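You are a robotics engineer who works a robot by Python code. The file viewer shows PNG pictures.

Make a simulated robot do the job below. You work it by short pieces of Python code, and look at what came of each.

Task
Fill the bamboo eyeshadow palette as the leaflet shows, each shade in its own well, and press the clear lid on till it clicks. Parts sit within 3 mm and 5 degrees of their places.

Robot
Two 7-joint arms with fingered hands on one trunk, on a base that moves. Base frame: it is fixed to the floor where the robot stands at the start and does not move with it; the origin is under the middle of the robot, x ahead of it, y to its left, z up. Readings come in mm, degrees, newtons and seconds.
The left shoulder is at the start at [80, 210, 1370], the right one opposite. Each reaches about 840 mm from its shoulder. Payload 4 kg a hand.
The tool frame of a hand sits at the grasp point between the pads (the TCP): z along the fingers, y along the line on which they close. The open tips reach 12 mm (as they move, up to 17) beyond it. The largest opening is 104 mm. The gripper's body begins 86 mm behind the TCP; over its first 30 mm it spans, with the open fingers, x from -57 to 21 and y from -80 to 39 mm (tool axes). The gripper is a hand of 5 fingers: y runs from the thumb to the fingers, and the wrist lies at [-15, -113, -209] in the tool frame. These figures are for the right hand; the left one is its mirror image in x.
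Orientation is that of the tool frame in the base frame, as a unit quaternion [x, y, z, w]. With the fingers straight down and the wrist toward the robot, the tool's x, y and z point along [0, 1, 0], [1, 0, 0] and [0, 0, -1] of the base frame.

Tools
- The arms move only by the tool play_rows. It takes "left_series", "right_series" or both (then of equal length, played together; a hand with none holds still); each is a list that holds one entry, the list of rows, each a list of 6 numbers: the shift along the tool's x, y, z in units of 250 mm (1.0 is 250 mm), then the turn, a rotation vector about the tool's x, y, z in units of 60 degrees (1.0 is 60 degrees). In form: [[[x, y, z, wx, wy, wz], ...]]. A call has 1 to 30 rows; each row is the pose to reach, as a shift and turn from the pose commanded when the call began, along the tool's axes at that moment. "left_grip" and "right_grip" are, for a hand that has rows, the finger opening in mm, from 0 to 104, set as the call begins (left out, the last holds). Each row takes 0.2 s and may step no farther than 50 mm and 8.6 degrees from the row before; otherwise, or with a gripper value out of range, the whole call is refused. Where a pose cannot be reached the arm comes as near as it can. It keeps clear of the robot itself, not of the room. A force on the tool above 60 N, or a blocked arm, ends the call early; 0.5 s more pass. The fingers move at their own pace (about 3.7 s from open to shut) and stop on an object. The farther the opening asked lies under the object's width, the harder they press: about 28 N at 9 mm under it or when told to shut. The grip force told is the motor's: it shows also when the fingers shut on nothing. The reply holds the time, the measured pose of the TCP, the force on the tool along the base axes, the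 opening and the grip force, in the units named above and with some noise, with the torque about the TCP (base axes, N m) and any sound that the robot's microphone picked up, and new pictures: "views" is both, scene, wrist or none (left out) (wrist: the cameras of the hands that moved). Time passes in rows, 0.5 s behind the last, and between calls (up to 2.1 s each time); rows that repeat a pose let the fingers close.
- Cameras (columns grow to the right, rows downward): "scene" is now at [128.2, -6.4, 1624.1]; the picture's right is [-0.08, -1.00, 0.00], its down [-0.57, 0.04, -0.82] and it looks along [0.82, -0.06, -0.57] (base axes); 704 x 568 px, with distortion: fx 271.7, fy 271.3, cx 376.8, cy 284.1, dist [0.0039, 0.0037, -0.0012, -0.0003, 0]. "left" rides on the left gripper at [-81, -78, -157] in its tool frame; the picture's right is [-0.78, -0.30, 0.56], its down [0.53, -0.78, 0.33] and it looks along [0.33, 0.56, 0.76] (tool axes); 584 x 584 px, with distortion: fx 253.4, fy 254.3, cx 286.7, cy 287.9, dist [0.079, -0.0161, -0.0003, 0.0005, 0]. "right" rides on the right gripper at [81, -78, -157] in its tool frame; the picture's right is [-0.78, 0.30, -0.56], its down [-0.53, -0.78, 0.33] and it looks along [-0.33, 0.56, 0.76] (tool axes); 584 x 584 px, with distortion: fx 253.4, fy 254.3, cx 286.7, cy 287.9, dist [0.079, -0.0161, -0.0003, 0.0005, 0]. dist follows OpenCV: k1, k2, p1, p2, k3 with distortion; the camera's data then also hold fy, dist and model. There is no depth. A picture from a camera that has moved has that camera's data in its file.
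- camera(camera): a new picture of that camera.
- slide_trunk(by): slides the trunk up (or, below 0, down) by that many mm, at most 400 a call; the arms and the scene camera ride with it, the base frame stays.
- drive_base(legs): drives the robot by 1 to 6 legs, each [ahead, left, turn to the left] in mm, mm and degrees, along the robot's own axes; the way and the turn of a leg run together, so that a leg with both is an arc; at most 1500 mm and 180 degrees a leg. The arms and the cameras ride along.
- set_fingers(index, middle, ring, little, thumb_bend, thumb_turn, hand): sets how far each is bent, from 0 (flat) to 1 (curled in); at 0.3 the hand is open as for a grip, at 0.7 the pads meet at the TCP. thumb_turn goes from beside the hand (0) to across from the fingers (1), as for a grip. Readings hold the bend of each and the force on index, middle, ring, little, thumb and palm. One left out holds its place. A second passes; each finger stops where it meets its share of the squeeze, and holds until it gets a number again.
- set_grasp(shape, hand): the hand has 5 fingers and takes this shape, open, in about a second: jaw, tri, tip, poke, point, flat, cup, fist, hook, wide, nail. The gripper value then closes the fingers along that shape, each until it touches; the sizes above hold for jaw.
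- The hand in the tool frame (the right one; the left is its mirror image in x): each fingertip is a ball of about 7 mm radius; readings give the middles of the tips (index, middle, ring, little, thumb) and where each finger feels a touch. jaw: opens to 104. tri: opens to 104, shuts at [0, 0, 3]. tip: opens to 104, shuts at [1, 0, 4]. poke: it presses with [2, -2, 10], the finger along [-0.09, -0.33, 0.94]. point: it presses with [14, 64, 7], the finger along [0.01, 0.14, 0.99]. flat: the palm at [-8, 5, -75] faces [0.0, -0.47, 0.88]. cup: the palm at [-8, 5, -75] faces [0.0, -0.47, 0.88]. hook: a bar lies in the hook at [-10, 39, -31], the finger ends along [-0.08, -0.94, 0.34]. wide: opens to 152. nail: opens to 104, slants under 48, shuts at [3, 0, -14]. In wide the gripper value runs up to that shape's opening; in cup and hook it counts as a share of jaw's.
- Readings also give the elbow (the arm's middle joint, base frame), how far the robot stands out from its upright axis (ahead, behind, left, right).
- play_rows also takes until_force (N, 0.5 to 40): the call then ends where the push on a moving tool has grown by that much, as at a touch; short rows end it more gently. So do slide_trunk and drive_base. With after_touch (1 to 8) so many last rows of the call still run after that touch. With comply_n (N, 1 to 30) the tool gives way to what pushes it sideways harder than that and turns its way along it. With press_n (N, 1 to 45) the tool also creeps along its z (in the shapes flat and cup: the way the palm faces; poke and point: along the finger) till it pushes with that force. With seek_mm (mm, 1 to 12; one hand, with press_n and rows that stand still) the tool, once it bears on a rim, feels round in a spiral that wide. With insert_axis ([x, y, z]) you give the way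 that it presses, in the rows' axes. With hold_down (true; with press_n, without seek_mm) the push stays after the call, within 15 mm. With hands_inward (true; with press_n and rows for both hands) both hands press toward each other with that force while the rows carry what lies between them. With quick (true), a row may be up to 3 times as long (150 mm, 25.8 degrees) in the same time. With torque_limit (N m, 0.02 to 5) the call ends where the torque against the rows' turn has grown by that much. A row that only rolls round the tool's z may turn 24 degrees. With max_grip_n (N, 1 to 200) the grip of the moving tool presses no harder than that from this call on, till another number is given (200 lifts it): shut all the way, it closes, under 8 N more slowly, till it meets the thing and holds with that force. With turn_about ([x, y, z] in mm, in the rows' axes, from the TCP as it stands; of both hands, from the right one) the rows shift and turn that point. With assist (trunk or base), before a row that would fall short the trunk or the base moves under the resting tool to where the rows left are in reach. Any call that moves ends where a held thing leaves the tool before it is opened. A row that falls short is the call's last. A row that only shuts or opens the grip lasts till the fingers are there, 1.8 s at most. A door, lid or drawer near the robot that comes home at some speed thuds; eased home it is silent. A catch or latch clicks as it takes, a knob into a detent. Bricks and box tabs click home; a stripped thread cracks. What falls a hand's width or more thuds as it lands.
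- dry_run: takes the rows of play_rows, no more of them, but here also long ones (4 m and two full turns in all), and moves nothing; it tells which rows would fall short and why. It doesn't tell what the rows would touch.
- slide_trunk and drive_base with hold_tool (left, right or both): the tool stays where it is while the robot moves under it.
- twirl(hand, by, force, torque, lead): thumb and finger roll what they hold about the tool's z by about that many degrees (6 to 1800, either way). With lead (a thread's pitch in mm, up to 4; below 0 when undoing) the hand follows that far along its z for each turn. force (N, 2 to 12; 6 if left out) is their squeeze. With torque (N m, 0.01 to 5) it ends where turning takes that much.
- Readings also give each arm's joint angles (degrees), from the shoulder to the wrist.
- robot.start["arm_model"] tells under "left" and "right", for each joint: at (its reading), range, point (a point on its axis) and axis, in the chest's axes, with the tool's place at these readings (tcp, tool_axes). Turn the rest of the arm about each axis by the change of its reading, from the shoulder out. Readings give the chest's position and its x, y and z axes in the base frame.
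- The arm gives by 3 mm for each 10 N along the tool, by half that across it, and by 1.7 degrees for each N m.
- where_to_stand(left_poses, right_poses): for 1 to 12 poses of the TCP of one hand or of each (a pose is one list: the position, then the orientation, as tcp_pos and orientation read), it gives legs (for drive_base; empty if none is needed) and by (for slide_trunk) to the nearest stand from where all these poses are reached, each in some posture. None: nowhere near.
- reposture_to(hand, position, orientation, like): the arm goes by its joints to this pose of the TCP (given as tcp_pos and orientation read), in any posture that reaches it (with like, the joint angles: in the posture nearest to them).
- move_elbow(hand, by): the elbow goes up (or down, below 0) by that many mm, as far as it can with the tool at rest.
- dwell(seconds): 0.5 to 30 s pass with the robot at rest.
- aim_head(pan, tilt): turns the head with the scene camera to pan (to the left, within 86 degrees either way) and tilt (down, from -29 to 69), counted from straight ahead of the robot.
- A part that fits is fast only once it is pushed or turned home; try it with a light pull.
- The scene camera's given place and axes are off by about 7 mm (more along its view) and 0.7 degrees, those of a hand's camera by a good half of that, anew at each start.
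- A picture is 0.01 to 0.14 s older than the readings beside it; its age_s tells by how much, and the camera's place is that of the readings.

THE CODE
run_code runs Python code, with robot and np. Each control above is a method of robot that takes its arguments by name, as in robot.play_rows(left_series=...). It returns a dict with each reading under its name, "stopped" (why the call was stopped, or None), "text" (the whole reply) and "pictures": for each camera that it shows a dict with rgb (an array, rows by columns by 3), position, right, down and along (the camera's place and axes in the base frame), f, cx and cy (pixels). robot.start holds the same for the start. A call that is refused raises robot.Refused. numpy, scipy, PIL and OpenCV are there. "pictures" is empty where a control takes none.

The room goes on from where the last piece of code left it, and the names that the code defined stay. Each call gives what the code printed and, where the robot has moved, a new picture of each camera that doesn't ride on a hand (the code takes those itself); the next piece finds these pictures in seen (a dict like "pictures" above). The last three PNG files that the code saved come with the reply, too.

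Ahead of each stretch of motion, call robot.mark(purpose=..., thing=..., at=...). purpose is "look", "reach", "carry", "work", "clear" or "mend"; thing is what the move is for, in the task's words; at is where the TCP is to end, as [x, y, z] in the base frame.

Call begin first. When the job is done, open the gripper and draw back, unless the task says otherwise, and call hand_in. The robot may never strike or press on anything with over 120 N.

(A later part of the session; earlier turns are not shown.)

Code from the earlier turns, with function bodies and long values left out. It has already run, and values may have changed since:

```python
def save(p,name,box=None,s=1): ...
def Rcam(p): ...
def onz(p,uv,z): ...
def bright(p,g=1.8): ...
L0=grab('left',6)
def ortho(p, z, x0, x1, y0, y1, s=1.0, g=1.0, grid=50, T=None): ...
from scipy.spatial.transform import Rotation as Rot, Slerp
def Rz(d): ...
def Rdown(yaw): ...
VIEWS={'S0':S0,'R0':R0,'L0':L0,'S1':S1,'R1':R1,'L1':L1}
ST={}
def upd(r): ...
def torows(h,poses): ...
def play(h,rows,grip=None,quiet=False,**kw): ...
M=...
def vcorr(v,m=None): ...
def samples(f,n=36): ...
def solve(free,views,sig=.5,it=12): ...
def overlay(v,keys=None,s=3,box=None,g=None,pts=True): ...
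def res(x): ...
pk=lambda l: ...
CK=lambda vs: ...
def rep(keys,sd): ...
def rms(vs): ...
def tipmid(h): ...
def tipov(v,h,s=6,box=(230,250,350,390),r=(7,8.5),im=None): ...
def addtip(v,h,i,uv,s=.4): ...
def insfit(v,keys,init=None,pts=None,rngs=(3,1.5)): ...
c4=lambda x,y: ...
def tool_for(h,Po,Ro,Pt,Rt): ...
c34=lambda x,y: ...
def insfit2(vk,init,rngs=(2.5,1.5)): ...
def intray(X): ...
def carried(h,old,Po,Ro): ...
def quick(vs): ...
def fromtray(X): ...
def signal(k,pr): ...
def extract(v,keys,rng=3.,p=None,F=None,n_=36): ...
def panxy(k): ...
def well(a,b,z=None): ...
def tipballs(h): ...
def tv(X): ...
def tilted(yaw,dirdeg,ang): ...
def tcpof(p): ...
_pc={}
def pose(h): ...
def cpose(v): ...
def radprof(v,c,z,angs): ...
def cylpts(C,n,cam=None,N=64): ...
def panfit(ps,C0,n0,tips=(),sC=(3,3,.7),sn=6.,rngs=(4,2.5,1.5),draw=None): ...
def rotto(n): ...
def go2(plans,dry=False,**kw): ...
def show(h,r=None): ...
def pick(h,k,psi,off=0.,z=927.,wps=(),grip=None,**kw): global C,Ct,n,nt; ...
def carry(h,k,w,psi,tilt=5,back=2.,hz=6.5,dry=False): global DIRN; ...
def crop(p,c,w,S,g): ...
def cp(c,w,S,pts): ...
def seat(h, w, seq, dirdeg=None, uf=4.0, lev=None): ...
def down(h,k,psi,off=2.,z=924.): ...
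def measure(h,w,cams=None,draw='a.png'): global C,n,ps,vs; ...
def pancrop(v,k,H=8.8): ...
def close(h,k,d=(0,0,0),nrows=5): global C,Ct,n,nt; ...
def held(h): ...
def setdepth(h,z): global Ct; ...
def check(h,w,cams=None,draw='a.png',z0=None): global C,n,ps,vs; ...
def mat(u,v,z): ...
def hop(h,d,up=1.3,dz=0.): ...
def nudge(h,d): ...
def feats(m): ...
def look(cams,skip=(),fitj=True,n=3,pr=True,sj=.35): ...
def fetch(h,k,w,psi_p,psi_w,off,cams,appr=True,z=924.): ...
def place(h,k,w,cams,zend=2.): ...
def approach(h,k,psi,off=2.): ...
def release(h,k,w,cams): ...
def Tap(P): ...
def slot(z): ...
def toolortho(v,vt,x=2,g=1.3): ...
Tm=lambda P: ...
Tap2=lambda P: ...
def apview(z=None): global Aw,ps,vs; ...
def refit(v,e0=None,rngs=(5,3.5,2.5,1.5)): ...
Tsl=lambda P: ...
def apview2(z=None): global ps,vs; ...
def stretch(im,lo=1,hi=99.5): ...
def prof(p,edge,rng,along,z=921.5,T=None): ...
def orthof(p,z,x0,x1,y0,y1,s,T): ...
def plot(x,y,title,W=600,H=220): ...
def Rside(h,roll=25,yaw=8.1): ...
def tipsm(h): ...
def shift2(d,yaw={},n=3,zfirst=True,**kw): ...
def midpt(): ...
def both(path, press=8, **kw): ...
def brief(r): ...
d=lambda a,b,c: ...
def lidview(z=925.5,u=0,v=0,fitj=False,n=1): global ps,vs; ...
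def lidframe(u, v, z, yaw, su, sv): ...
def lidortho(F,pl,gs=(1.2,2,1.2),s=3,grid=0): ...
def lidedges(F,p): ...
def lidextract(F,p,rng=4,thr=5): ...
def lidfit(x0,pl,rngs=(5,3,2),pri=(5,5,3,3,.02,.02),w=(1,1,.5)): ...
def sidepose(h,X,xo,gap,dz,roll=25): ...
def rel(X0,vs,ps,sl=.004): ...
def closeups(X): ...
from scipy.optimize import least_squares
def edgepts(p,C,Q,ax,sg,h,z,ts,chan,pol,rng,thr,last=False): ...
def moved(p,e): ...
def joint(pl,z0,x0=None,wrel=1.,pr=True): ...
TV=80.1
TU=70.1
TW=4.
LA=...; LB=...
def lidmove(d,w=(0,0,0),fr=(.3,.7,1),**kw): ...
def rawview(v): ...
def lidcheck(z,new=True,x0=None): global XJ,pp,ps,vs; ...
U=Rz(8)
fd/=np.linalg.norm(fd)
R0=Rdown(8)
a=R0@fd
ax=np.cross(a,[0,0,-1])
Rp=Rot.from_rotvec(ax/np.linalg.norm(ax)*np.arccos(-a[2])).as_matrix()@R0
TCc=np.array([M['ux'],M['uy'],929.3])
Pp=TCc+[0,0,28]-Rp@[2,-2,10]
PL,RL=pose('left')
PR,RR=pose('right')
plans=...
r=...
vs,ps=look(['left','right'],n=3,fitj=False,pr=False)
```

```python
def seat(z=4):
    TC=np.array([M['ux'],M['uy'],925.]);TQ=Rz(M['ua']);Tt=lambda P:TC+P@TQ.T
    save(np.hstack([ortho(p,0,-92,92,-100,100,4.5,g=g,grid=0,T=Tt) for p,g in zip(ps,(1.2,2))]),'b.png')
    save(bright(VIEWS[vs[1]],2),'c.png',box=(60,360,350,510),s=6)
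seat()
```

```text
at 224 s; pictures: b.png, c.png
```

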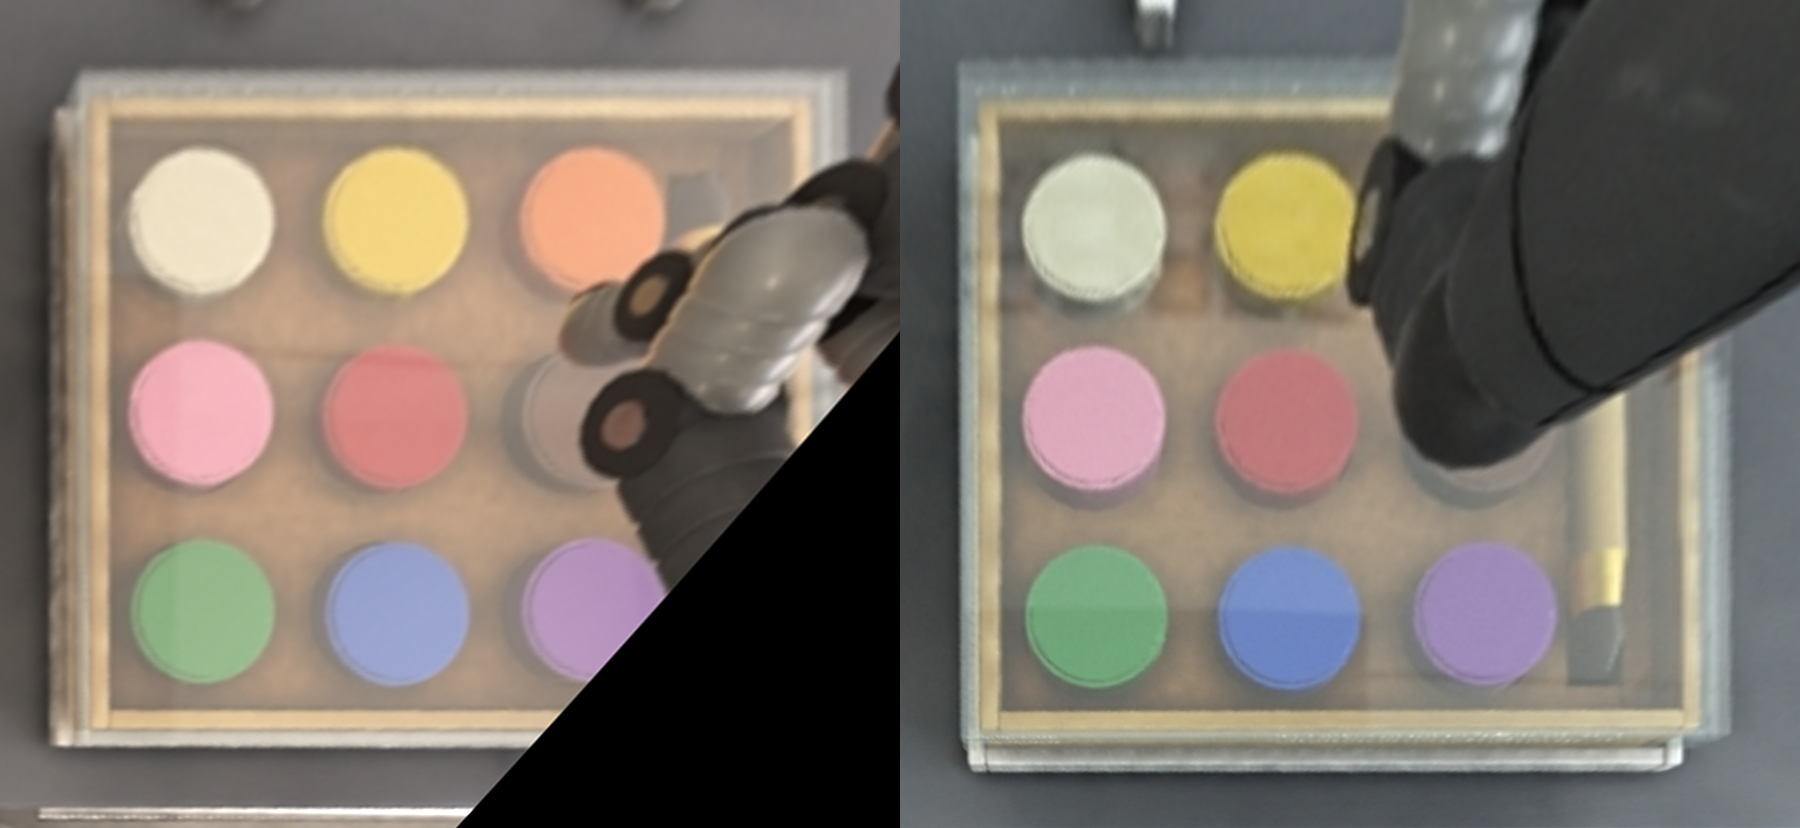

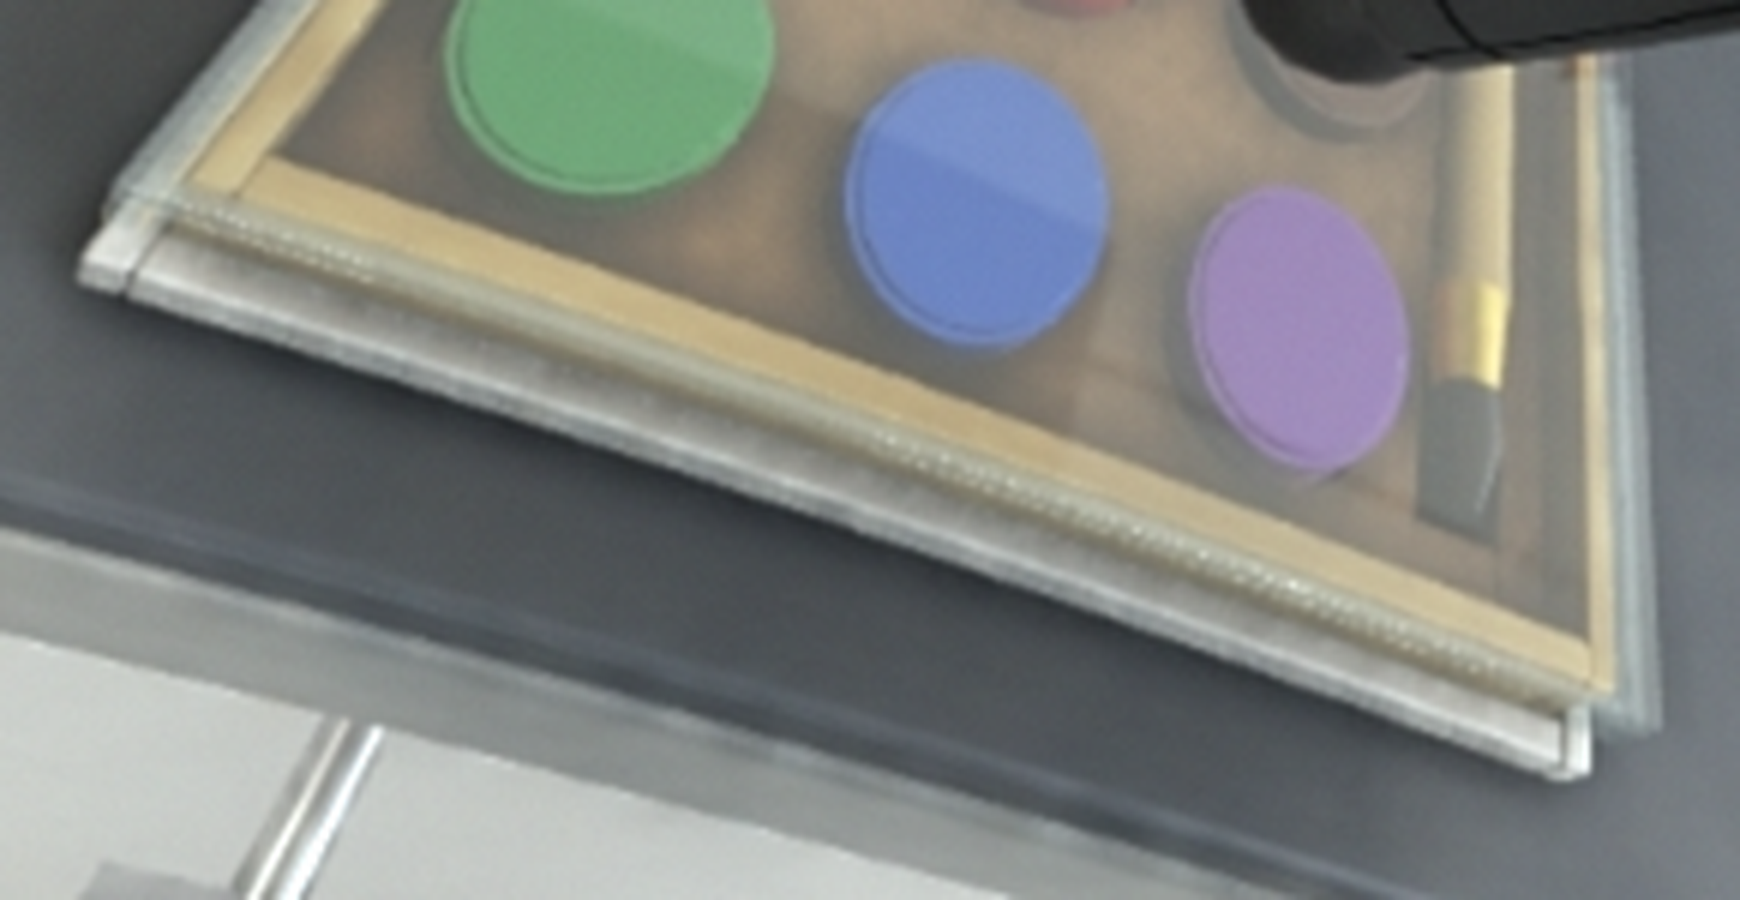

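```python
P,R=pose('right')
robot.mark(purpose='work',thing='clear lid',at=(P+[0,0,-27]).round(1).tolist())
r=play('right',torows('right',[(P+[.4*f,.5*f,-21*f],R) for f in(.3,.7,1)]))
r=play('right',[[0.]*6]*8,press_n=20)
print(r['text'])
vs,ps=look(['left','right'],n=3,fitj=False,pr=False);seat()
```

```text
right t 224.8 P [723.6 163.4 944.7] yaw 7.2 z [ 0.309  0.134 -0.942] F [-0.1, 0.7, -0.3] w 0.1 gf 0.0 [0.1, 0.0, 0.1, 0.0, 0.0, 0.0] tips [2.2, -1.8, 2.2] [6.1, -3.2, -41.8] stop 
right t 226.9 P [722.8 164.8 940. ] yaw 7.2 z [ 0.326  0.143 -0.935] F [-4.3, -4.5, 20.6] w 0.1 gf 0.0 [20.7, 0.0, 0.0, 0.0, 0.0, 0.0] tips [2.3, 1.1, 3.3] [6.1, -3.2, -41.8] stop 
    {'left_mean force': [-0.12, 0.08, 0.12], 'right_mean force': [-2.01, -2.67, 15.38], 'right_touch': [[-0.2, 3.4, 10.0], None, None, None, None]}
time: 226.9
left_tcp_pos: [701.3, 322.0, 960.0]
left_orientation: [0.616, 0.753, -0.159, 0.168]
left_contact_force: [0.4, 0.2, -0.9]
left_mean force: [-0.12, 0.08, 0.12]
left_moment: [0.02, 0.0, 0.0]
left_width: 83.1
left_finger_force: 0.0
left_shape: fingers
left_bend: [0.38, 0.93, 0.95, 0.96, 0.37, 0.97]
left_finger forces: [0.0, 0.0, 0.0, 0.0, 0.0, 0.0]
left_fingertips: [[-5.7, 48.5, 4.7], [9.1, -2.5, -46.8], [24.5, -6.6, -55.9], [37.0, -8.9, -61.8], [-1.6, -49.9, 4.1]]
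left_joint angles: [7.3, -5.3, 5.9, 104.6, 29.9, -67.6, -4.0]
left_elbow: [301.6, 303.4, 1074.0]
right_tcp_pos: [722.4, 165.0, 939.5]
right_orientation: [0.645, 0.742, 0.164, 0.078]
right_contact_force: [-4.3, -4.5, 20.6]
right_mean force: [-2.01, -2.67, 15.38]
right_moment: [0.0, -0.1, -0.03]
right_width: 0.1
right_finger_force: 0.0
right_shape: poke
right_bend: [0.71, 0.93, 0.95, 0.96, 1.0, 1.0]
right_finger forces: [20.7, 0.0, 0.0, 0.0, 0.0, 0.0]
right_fingertips: [[2.3, 1.1, 3.3], [-8.8, -3.8, -46.5], [-24.8, -7.4, -55.4], [-36.9, -9.0, -63.2], [6.1, -3.2, -41.8]]
right_touch: [[-0.2, 3.4, 10.0], -, -, -, -]
right_joint angles: [-46.8, -5.1, 0.2, 95.1, -46.2, -51.1, 65.5]
right_elbow: [375.6, -137.6, 1072.9]
right joints allow a turn about the tool's z of: [180.0, -30.0]
trunk travel left (down, up): [-746.0, 94.0]
robot x, y, heading: [297.4, 99.0, 7.9]
stands out: [489.0, 270.0, 323.0, 310.0]
chest position: [295.1, 97.9, 1370.5]
chest axes: [[0.9907, 0.1364, 0.0014], [-0.1364, 0.9907, 0.0003], [-0.0013, -0.0004, 1.0]]
head pan, tilt: [-4.5, 34.9]
at 227 s; pictures: scene, b.png, c.png
```

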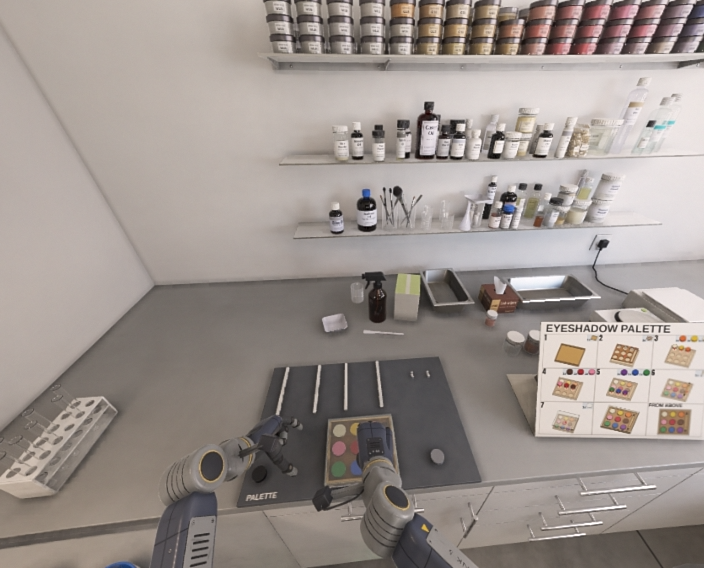

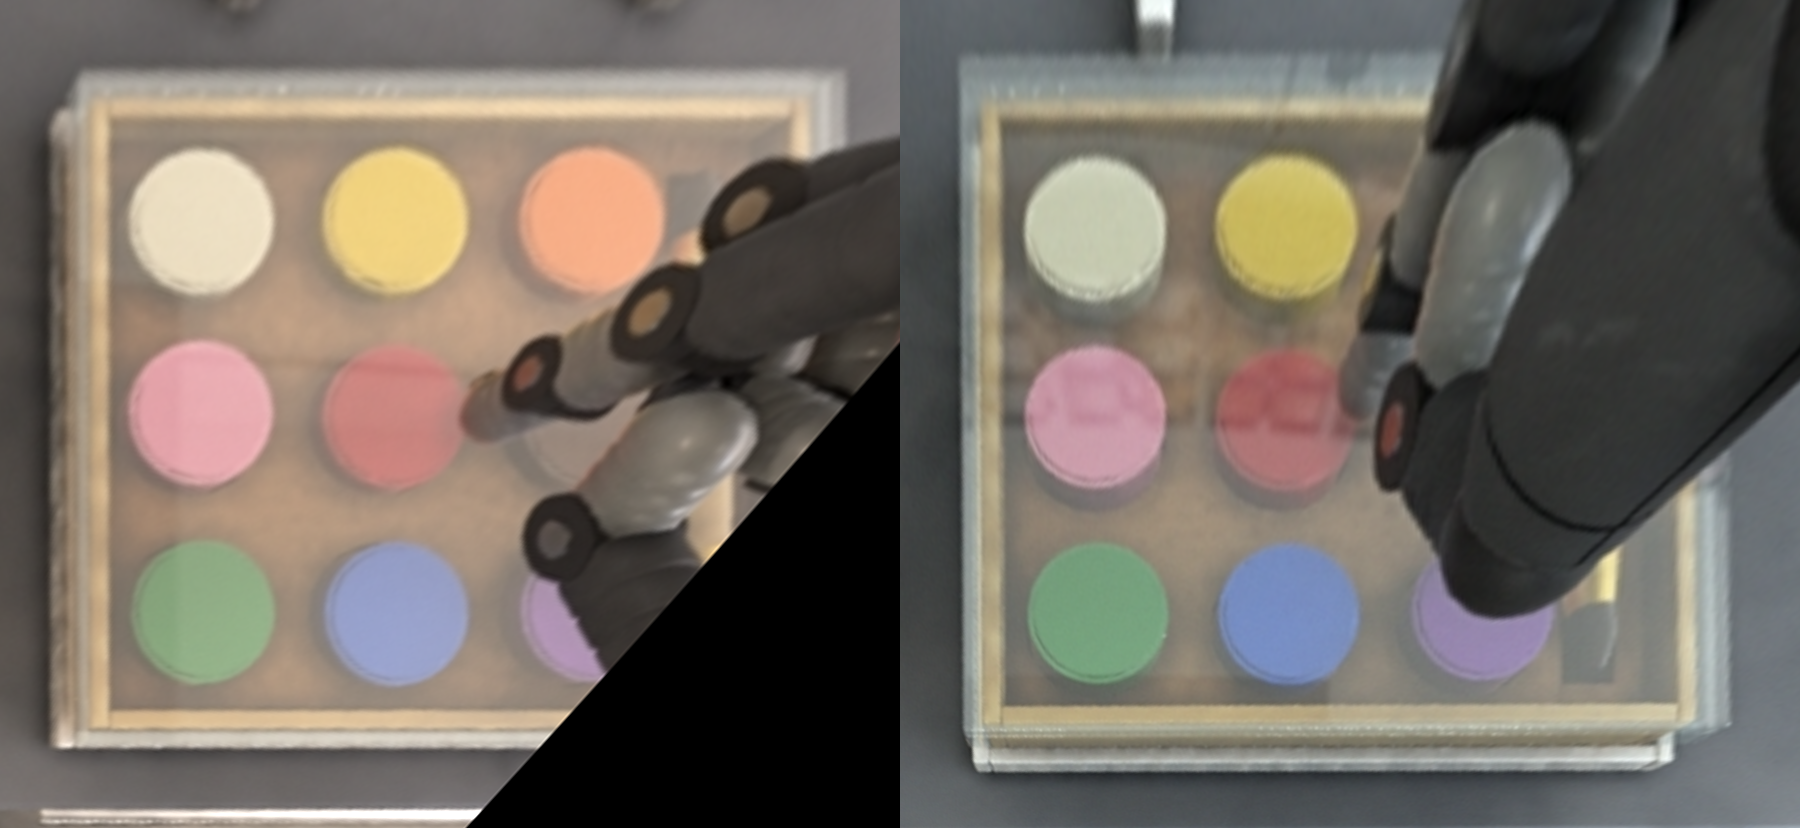

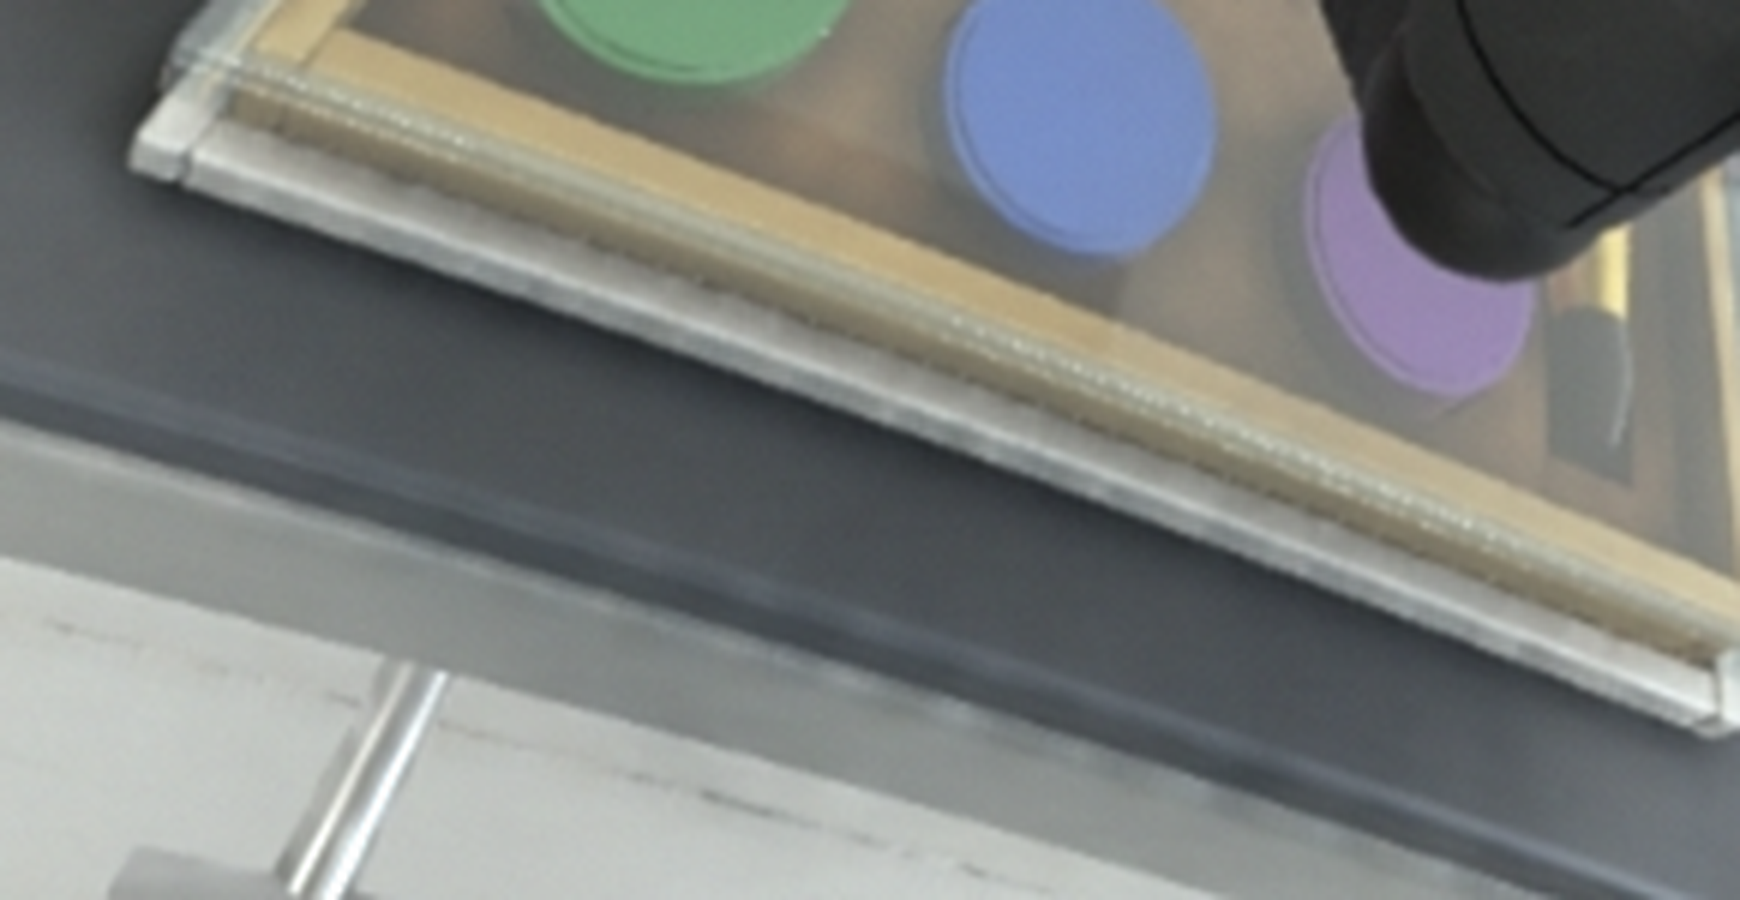

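```python
P,R=pose('right')
robot.mark(purpose='work',thing='clear lid',at=(P+[0,0,-2]).round(1).tolist())
r=play('right',torows('right',[(P+[-1,-1.2,0],R)]*7),press_n=34)
print([l for l in r['text'].split('\n') if l.split(':')[0] not in robot.start])
vs,ps=look(['left','right'],n=3,fitj=False,pr=False);seat()
```

```text
right t 228.8 P [723.2 165.1 940.5] yaw 6.9 z [ 0.34   0.151 -0.928] F [-3.8, -4.2, 32.4] w 0.1 gf 0.1 [32.4, 0.0, 0.1, 0.0, 0.0, 0.0] tips [2.3, 1.1, 3.3] [6.1, -3.2, -41.8] stop 
    {'left_mean force': [0.0, 0.33, -0.18], 'right_mean force': [-4.11, -4.58, 32.85], 'right_touch': [[-1.3, 4.2, 9.5], None, None, None, None]}
['left_mean force: [0.0, 0.33, -0.18]', 'right_mean force: [-4.11, -4.58, 32.85]', 'right_touch: [[-1.3, 4.2, 9.5], -, -, -, -]', "right joints allow a turn about the tool's z of: [180.0, -20.0]"]
at 229 s; pictures: scene, b.png, c.png
```

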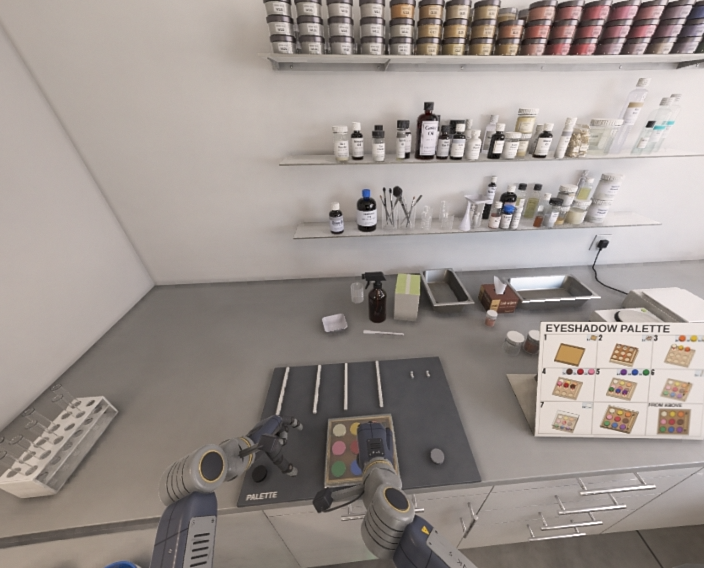

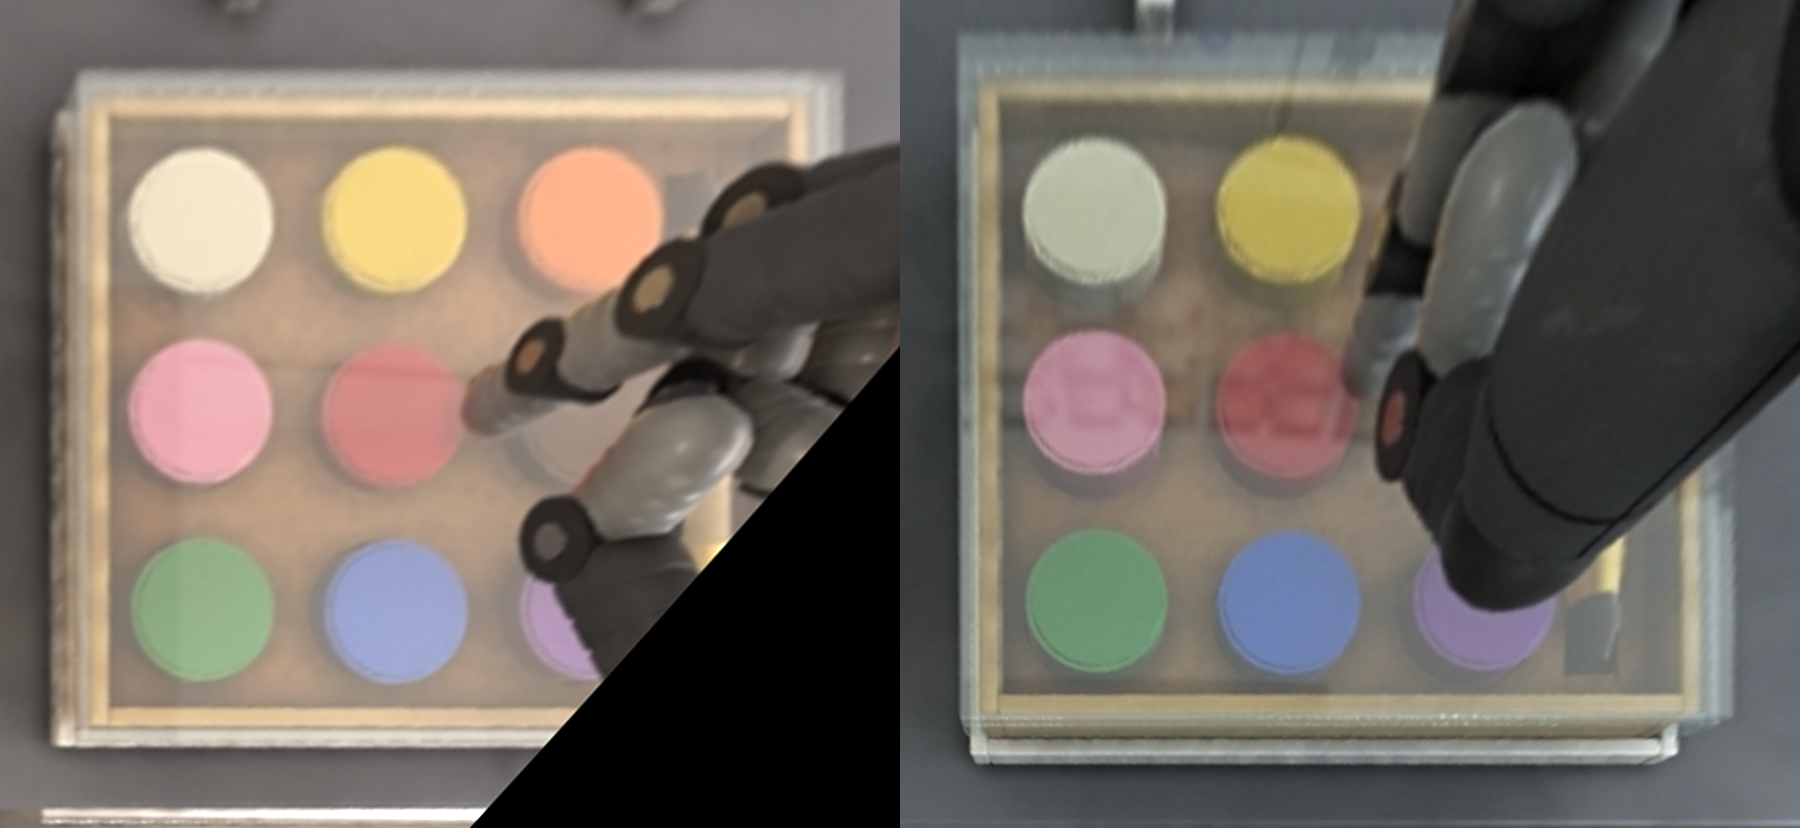

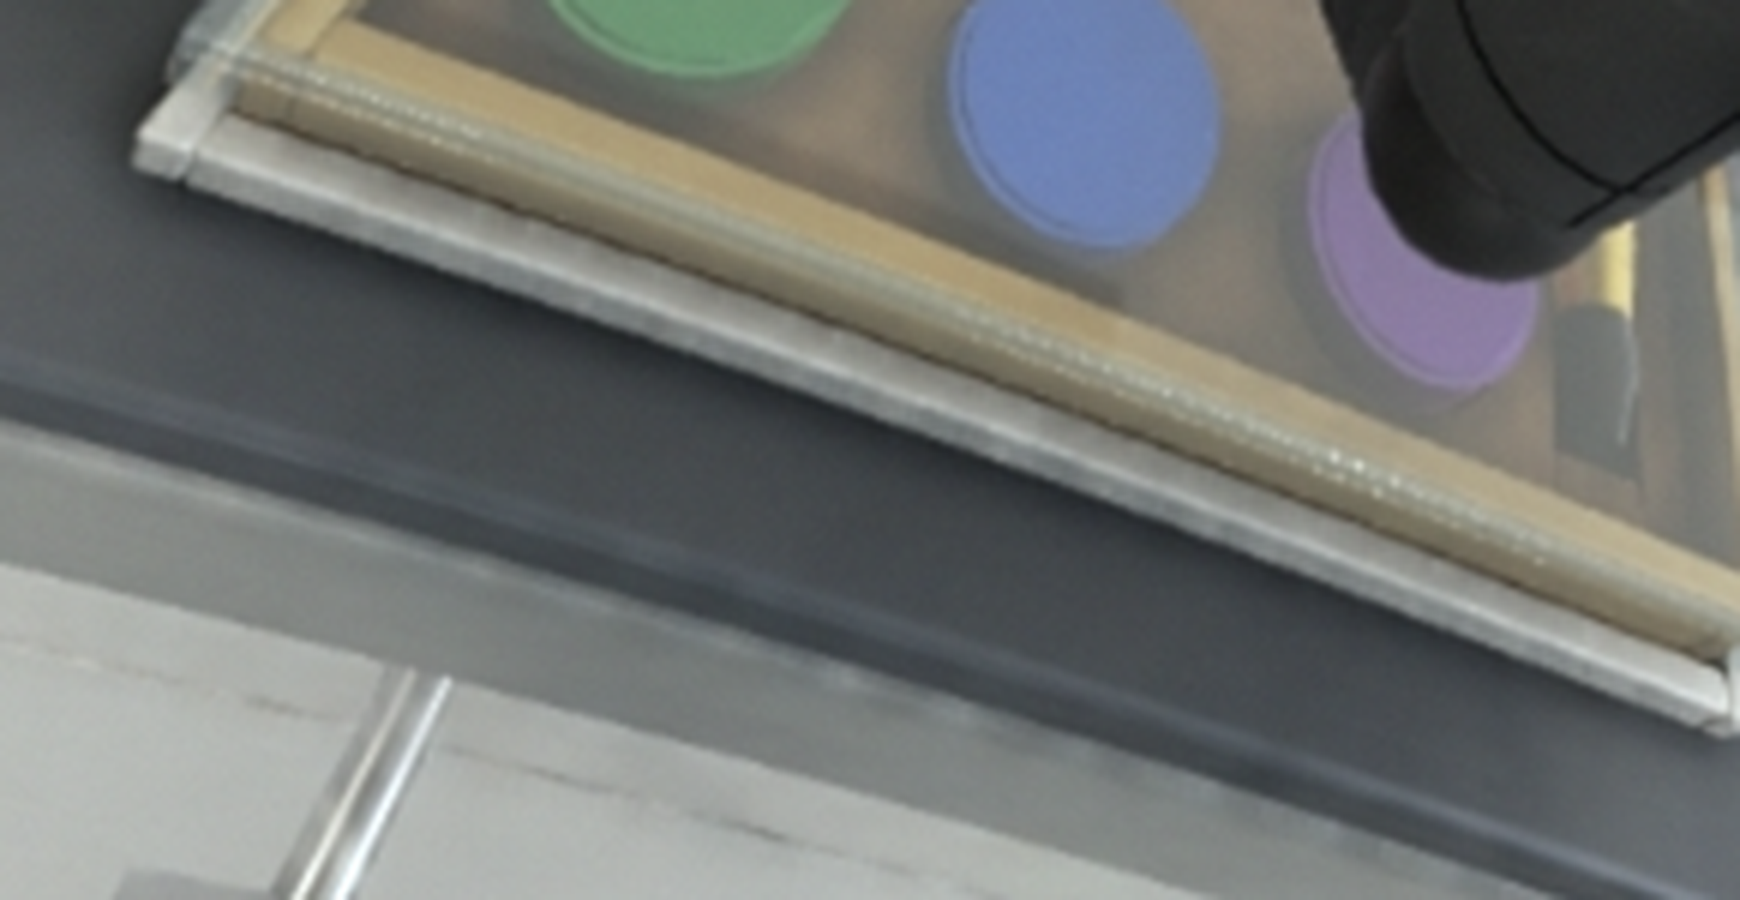

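```python
print([k for k in ST if k not in robot.start]);print(list(robot.start.keys()))
for k in ST:
    if k not in robot.start and 'joints allow' not in k:print(k,':',ST[k])
def trayfit(p0,sets):
    TC=np.array([M['ux'],M['uy'],925.]);TQ=Rz(M['ua']);e=np.zeros(6)
    for rng in(5,3,1.5,1):
        p=moved(p0,e);O=[(ax,sg,h,edgepts(p,TC,TQ,ax,sg,h,0,ts,ch,pol,rng,4)) for ax,sg,h,ts,ch,pol in sets];O=[o for o in O if len(o[3])]
        def f(e,det=False):
            q=moved(p0,e);out=[]
            for ax,sg,h,uv in O:
                X=(onz(q,uv,925)-TC)@TQ;out.append(sg*X[:,ax]-h)
                if det:print('uv'[ax],sg,round(h,1),len(uv),np.median(out[-1]).round(2),end=' | ')
            return np.concatenate(out+[e[:3]*.03,e[3:]*1.])
        e=least_squares(f,e,loss='soft_l1',f_scale=.3).x
    f(e,True);print(e.round(2));return moved(p0,e)
ar=np.arange
SL=[(0,1,TU,ar(-72,73,5),'rb',1),(1,-1,TV,ar(58,67,1.),'rb',1),(0,-1,TU-TW,ar(-10,73,5),'r',-1),(1,1,TV-TW,ar(-60,61,5),'r',-1)]
SR=[(0,1,TU,ar(-5,73,4),'rb',1),(1,-1,TV,ar(-62,-25,2.),'rb',1),(0,-1,TU-TW,ar(-72,73,5),'r',-1),(1,1,TV,ar(-60,61,5),'rb',1)]
TC=np.array([M['ux'],M['uy'],925.]);TQ=Rz(M['ua']);Tt=lambda P:TC+P@TQ.T
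def gaps(vl,vr):
    pl=trayfit(vcorr(vl),SL);pr_=trayfit(vcorr(vr),SR)
    for nm,p,ax,sg,ts in[('L far-left',pl,0,1,ar(50,72,2)),('L far-right',pl,0,1,ar(-72,-50,2)),('L right-far',pl,1,-1,ar(62,70,1)),('R far-left',pr_,0,1,ar(50,72,2)),('R right-near',pr_,1,-1,ar(-62,-40,2))]:
        h=(LA,LB)[ax];uv=edgepts(p,TC,TQ,ax,sg,h,3.7,ts,'b',1,3,3,True);X=(onz(p,uv,925)-TC)@TQ;c=(p['position']-TC)@TQ;m=np.median(X[:,ax]);k=sg*(m-c[ax])/c[2]
        print('  ',nm,'excess %.2f k %.2f z %.2f'%(sg*m-h,k,(sg*m-h)/k))
    return pl,pr_
print(vs);n=int(vs[0][1:-1])
for i in(n-2,n-1,n):pl,pr_=gaps('L%dx'%i,'R%dx'%i)
```

```text
["right joints allow a turn about the tool's z of", 'left_mean force', 'right_mean force', 'right_touch', 'stopped in row 9 (right hand)', 'stopped in row 6 (right hand)', 'stopped in row 4 (right hand)', "left joints allow a turn about the tool's z of", 'left_touch', 'stopped in row 5 (left hand)', 'stopped in row 5 (right hand)', 'stopped in row 4 (left hand)', 'stopped in row 3 (left hand)', 'taken', 'heard']
['stopped', 'text', 'time', 'left_tcp_pos', 'left_orientation', 'left_contact_force', 'left_moment', 'left_width', 'left_finger_force', 'left_shape', 'left_bend', 'left_finger forces', 'left_fingertips', 'left_joint angles', 'left_elbow', 'right_tcp_pos', 'right_orientation', 'right_contact_force', 'right_moment', 'right_width', 'right_finger_force', 'right_shape', 'right_bend', 'right_finger forces', 'right_fingertips', 'right_joint angles', 'right_elbow', 'trunk travel left (down, up)', 'robot x, y, heading', 'stands out', 'chest position', 'chest axes', 'head pan, tilt', 'pictures', 'arm_model']
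left_mean force : [0.0, 0.33, -0.18]
right_mean force : [-4.11, -4.58, 32.85]
right_touch : [[-1.3, 4.2, 9.5], None, None, None, None]
stopped in row 9 (right hand) : the force on the tool changed by as much as was asked; the commanded pose now lies on the row's line, as far along as the tool got
stopped in row 6 (right hand) : the force on the tool changed by as much as was asked; the commanded pose now lies on the row's line, as far along as the tool got
stopped in row 4 (right hand) : the force on the tool changed by as much as was asked; the commanded pose now lies on the row's line, as far along as the tool got
left_touch : [[-11.2, 53.0, 8.4], None, None, None, [-4.5, -49.3, 5.7]]
stopped in row 5 (left hand) : the held thing left the tool; the commanded pose is now the measured one
stopped in row 5 (right hand) : the force on the tool changed by as much as was asked; the commanded pose now lies on the row's line, as far along as the tool got
stopped in row 4 (left hand) : the held thing left the tool; the commanded pose is now the measured one
stopped in row 3 (left hand) : the held thing left the tool; the commanded pose is now the measured one
taken : 
heard : snap
['L121x', 'R121x']
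u 1 70.1 29 -0.01 | v -1 80.1 9 0.02 | u -1 66.1 17 -0.01 | v 1 76.1 25 0.01 | [-0.05  0.22  0.29  0.04  0.01 -0.04]
u 1 70.1 20 0.0 | v -1 80.1 19 -0.01 | u -1 66.1 29 -0.0 | v 1 80.1 25 -0.01 | [ 0.27 -3.92  0.08  0.31 -0.02  0.03]
   L far-left excess 2.60 k 0.70 z 3.70
   L far-right excess 2.50 k 0.70 z 3.56
   L right-far excess 4.39 k 1.16 z 3.79
   R far-left excess 5.22 k 1.27 z 4.09
   R right-near excess 3.28 k 0.86 z 3.82
u 1 70.1 29 0.01 | v -1 80.1 9 0.0 | u -1 66.1 17 0.0 | v 1 76.1 25 -0.0 | [ 0.19  0.83  0.25 -0.11  0.07 -0.09]
u 1 70.1 20 0.01 | v -1 80.1 19 0.02 | u -1 66.1 29 0.0 | v 1 80.1 25 0.0 | [-1.56 -3.29  0.94  0.19 -0.09 -0.12]
   L far-left excess 2.54 k 0.71 z 3.56
   L far-right excess 2.54 k 0.71 z 3.56
   L right-far excess 4.48 k 1.16 z 3.87
   R far-left excess 6.30 k 1.54 z 4.09
   R right-near excess 3.87 k 1.02 z 3.80
u 1 70.1 29 0.01 | v -1 80.1 9 -0.0 | u -1 66.1 17 -0.0 | v 1 76.1 25 -0.0 | [-0.84  0.78  0.88 -0.09 -0.01 -0.01]
u 1 70.1 20 0.04 | v -1 80.1 19 0.0 | u -1 66.1 29 0.0 | v 1 80.1 25 -0.0 | [-2.83 -3.94 -0.39  0.1   0.05  0.04]
   L far-left excess 2.55 k 0.72 z 3.56
   L far-right excess 2.55 k 0.72 z 3.56
   L right-far excess 4.46 k 1.15 z 3.87
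   R far-left excess 6.54 k 1.58 z 4.14
   R right-near excess 4.00 k 1.03 z 3.89
at 229 s; pictures: none, as the robot has not moved
```

```python
XH=np.array([-1.0,-0.3,928.8,0.07,0,0])
PLg,RLg=sidepose('left',XH,0,4,0)
RRg=Rside('right');C,Q=lidframe(*XH);PRg=C+Q@[0,-(LB+6.5+4),-4.3]-RRg@[2.2,-1.8,2.2]
PL,RL=pose('left');PR,RR=pose('right')
robot.mark(purpose='clear',thing='clear lid',at=(PR+[0,0,25]).round(1).tolist())
r=play('right',torows('right',[(PR+[0,0,z],RR) for z in(8,22,36)]))
PL,RL=pose('left');PR,RR=pose('right');print(PR,PRg,PL,PLg)
plans={'left':([(PLg+U@[0,8,6],RLg),(PLg,RLg)],None,2,dict(step=15,rad=8)),
       'right':([(PRg+U@[0,-6,38],RRg),(PRg,RRg)],None,0,dict(step=24,rad=18))}
print(go2(plans,dry=True))
if PR[2]>953:
    robot.mark(purpose='reach',thing='clear lid',at=PRg.round(1).tolist())
    r=go2(plans);print(r.get('heard'))
    CE=[np.zeros(6),np.array([0,-2.5,0,0,0,0])]
    vs,ps=look(['left','right'],n=4,fitj=False,pr=False);ps=[moved(rawview(v),e) for v,e in zip(vs,CE)]
    XJ,pp=joint(ps,3.7,wrel=0.)
    save(np.hstack([ortho(p,3.7,-92,92,-110,110,4,g=g,grid=0,T=Tt) for p,g in zip(pp,(1.2,2))]),'b.png')
    closeups(XH)
    print(tipsm('left').round(1),tipsm('right').round(1))
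```

```text
Traceback (most recent call last):
  File "code130", line 4, in <module>
    PL,RL=pose('left');PR,RR=pose('right')
          ~~~~^^^^^^^^
  File "code37", line 8, in pose
    p=robot.camera(camera=h)['pictures'][h];p['cam']=h;_pc[k]=tcpof(p)
                                                              ~~~~~^^^
  File "code36", line 6, in tcpof
    t,Q=TC[p['cam']];R=Rcam(p)@Q.T;return p['position']-R@t,R
        ~~^^^^^^^^^^
IndexError: only integers, slices (`:`), ellipsis (`...`), numpy.newaxis (`None`) and integer or boolean arrays are valid indices
at 229 s; pictures: none, as the robot has not moved
```

```python
import linecache
import re
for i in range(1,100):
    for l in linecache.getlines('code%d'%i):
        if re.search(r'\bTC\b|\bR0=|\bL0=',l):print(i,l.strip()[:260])
TCt=TC.copy();Tt=lambda P:TCt+P@TQ.T
print([k for k in VIEWS if len(k)<=2])
TC={}
for h,p in(('right',VIEWS.get('R0') or robot.start['pictures'].get('right')),('left',VIEWS.get('L0') or L0)):
    P=np.array(robot.start[h+'_tcp_pos']);R=Rot.from_quat(robot.start[h+'_orientation']).as_matrix();TC[h]=(R.T@(p['position']-P),R.T@Rcam(p));print(TC[h][0].round(2),TC[h][1].T.round(4).tolist())
for h in TC:print(pose(h)[0],ST[h+'_tcp_pos'])
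```

```text
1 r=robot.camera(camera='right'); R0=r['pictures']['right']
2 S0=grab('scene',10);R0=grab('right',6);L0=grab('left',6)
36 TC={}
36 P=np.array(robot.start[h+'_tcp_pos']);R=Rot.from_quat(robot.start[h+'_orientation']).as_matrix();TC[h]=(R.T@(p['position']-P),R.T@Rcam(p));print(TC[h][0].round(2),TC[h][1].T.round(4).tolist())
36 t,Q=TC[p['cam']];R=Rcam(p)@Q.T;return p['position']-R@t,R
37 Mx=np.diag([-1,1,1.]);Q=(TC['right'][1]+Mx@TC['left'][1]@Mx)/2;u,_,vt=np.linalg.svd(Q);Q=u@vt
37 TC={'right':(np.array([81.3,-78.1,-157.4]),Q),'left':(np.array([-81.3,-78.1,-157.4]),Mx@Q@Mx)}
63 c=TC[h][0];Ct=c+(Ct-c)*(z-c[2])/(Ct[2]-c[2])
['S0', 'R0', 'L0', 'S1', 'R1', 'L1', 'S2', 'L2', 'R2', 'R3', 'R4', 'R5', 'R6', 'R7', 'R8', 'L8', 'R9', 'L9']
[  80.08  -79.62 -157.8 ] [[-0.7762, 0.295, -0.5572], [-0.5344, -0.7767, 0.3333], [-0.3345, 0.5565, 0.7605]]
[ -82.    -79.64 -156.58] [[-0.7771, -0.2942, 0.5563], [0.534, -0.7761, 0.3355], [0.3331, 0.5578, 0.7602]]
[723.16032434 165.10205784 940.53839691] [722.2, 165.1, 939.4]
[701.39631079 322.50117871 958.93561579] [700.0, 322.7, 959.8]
at 229 s; pictures: none, as the robot has not moved
```

```python
Mx=np.diag([-1,1,1.]);Q=(TC['right'][1]+Mx@TC['left'][1]@Mx)/2;u,_,vt=np.linalg.svd(Q);Q=u@vt
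TC={'right':(np.array([81.3,-78.1,-157.4]),Q),'left':(np.array([-81.3,-78.1,-157.4]),Mx@Q@Mx)};_pc.clear()
XH=np.array([-1.0,-0.3,928.8,0.07,0,0])
PLg,RLg=sidepose('left',XH,0,4.5,0)
RRg=Rside('right');C,Q=lidframe(*XH);PRg=C+Q@[0,-(LB+6.5+4),-4.3]-RRg@[2.2,-1.8,2.2]
PL,RL=pose('left');PR,RR=pose('right')
robot.mark(purpose='clear',thing='clear lid',at=(PR+[0,0,25]).round(1).tolist())
r=play('right',torows('right',[(PR+[0,0,z],RR) for z in(8,22,36)]))
PL,RL=pose('left');PR,RR=pose('right');print(PR,PRg,PL,PLg)
plans={'left':([(PLg+U@[0,8,6],RLg),(PLg,RLg)],None,2,dict(step=15,rad=8)),
       'right':([(PRg+U@[0,-6,38],RRg),(PRg,RRg)],None,0,dict(step=24,rad=18))}
print(go2(plans,dry=True))
if PR[2]>953:
    robot.mark(purpose='reach',thing='clear lid',at=PRg.round(1).tolist())
    r=go2(plans);print(r.get('heard'))
    CE=[np.zeros(6),np.array([0,-2.5,0,0,0,0])]
    vs,ps=look(['left','right'],n=4,fitj=False,pr=False);ps=[moved(rawview(v),e) for v,e in zip(vs,CE)]
    XJ,pp=joint(ps,3.7,wrel=0.)
    save(np.hstack([ortho(p,3.7,-92,92,-110,110,4,g=g,grid=0,T=Tt) for p,g in zip(pp,(1.2,2))]),'b.png')
    closeups(XH)
    print(tipsm('left').round(1),tipsm('right').round(1))
```

```text
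right t 230.1 P [724.3 164.1 956.7] yaw 7.1 z [ 0.31   0.133 -0.941] F [0.7, -0.3, -0.3] w 0.1 gf 0.1 [0.0, 0.0, 0.1, 0.1, 0.0, 0.0] tips [2.0, 0.5, 3.2] [6.1, -3.2, -41.8] stop 
[724.34550236 164.08901798 956.74029659] [741.16953383  73.65573315 925.56411696] [701.41232221 323.36059661 957.38359826] [712.01063823 268.90278873 926.93891327]
({'left': 8, 'right': 8}, 'every row is in reach\nleft fingertips at the last pose, as now bent (base frame): [[762.0, 268.0, 926.0], [706.0, 295.0, 967.0], [698.0, 312.0, 969.0], [694.0, 325.0, 969.0], [664.0, 255.0, 926.0]]\nright fingertips at the last pose, as now bent (base frame): [[741.0, 77.0, 921.0], [741.0, 45.0, 962.0], [740.0, 27.0, 962.0], [740.0, 13.0, 963.0], [739.0, 61.0, 963.0]]')
left t 232.2 P [712.2 268.8 927.6] yaw 9.9 z [ 0.065 -0.417 -0.907] F [-0.8, 0.1, 0.4] w 83.1 gf 0.2 [0.0, 0.1, 0.1, 0.0, 0.0, 0.0] tips [-5.7, 48.5, 4.7] [-1.6, -49.9, 4.1] stop 
right t 232.2 P [740.7  72.6 925. ] yaw 8.3 z [-0.059  0.418 -0.907] F [-0.3, 0.4, 0.1] w 0.1 gf 0.1 [0.0, 0.0, 0.1, 0.0, 0.0, 0.0] tips [3.4, 0.0, 3.3] [6.1, -3.2, -41.8] stop 
None
L t u 1 70.1 25 0.01 | L t v -1 80.1 15 -0.02 | L t v 1 80.1 21 0.01 | L t u -1 70.1 19 0.0 | L t u -1 66.1 20 0.0 | L t v 1 76.1 21 -0.1 | L l u 1 73.7 25 -0.0 | L l v -1 83.7 15 0.0 | L l v 1 83.7 10 0.12 | R t u 1 70.1 25 0.0 | R t v 1 80.1 16 -0.0 | R t v -1 80.1 21 -0.0 | R t u -1 70.1 20 0.1 | R t u -1 66.1 20 -0.1 | R t v -1 76.1 21 -0.09 | R l u 1 73.7 25 -0.01 | R l v 1 83.7 15 0.0 | R l v -1 83.7 8 0.1 | rel [-3.67  8.01] rel [-11.34 -15.75] 
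lid rel tray [-0.12  0.67  4.24 -0.14  0.04 -0.09] cams [-1.99 -1.12  0.05 -0.02  0.15 -0.04 -1.19 -0.58 -0.46 -0.03  0.11 -0.02]
[[ 48.2  94.2 925.4]
 [-50.3  95.1 925. ]] [[   0.2  -93.9  923.4]
 [  -3.  -110.5  965.4]]
at 232 s; pictures: scene, b.png, c.png, a.png
```

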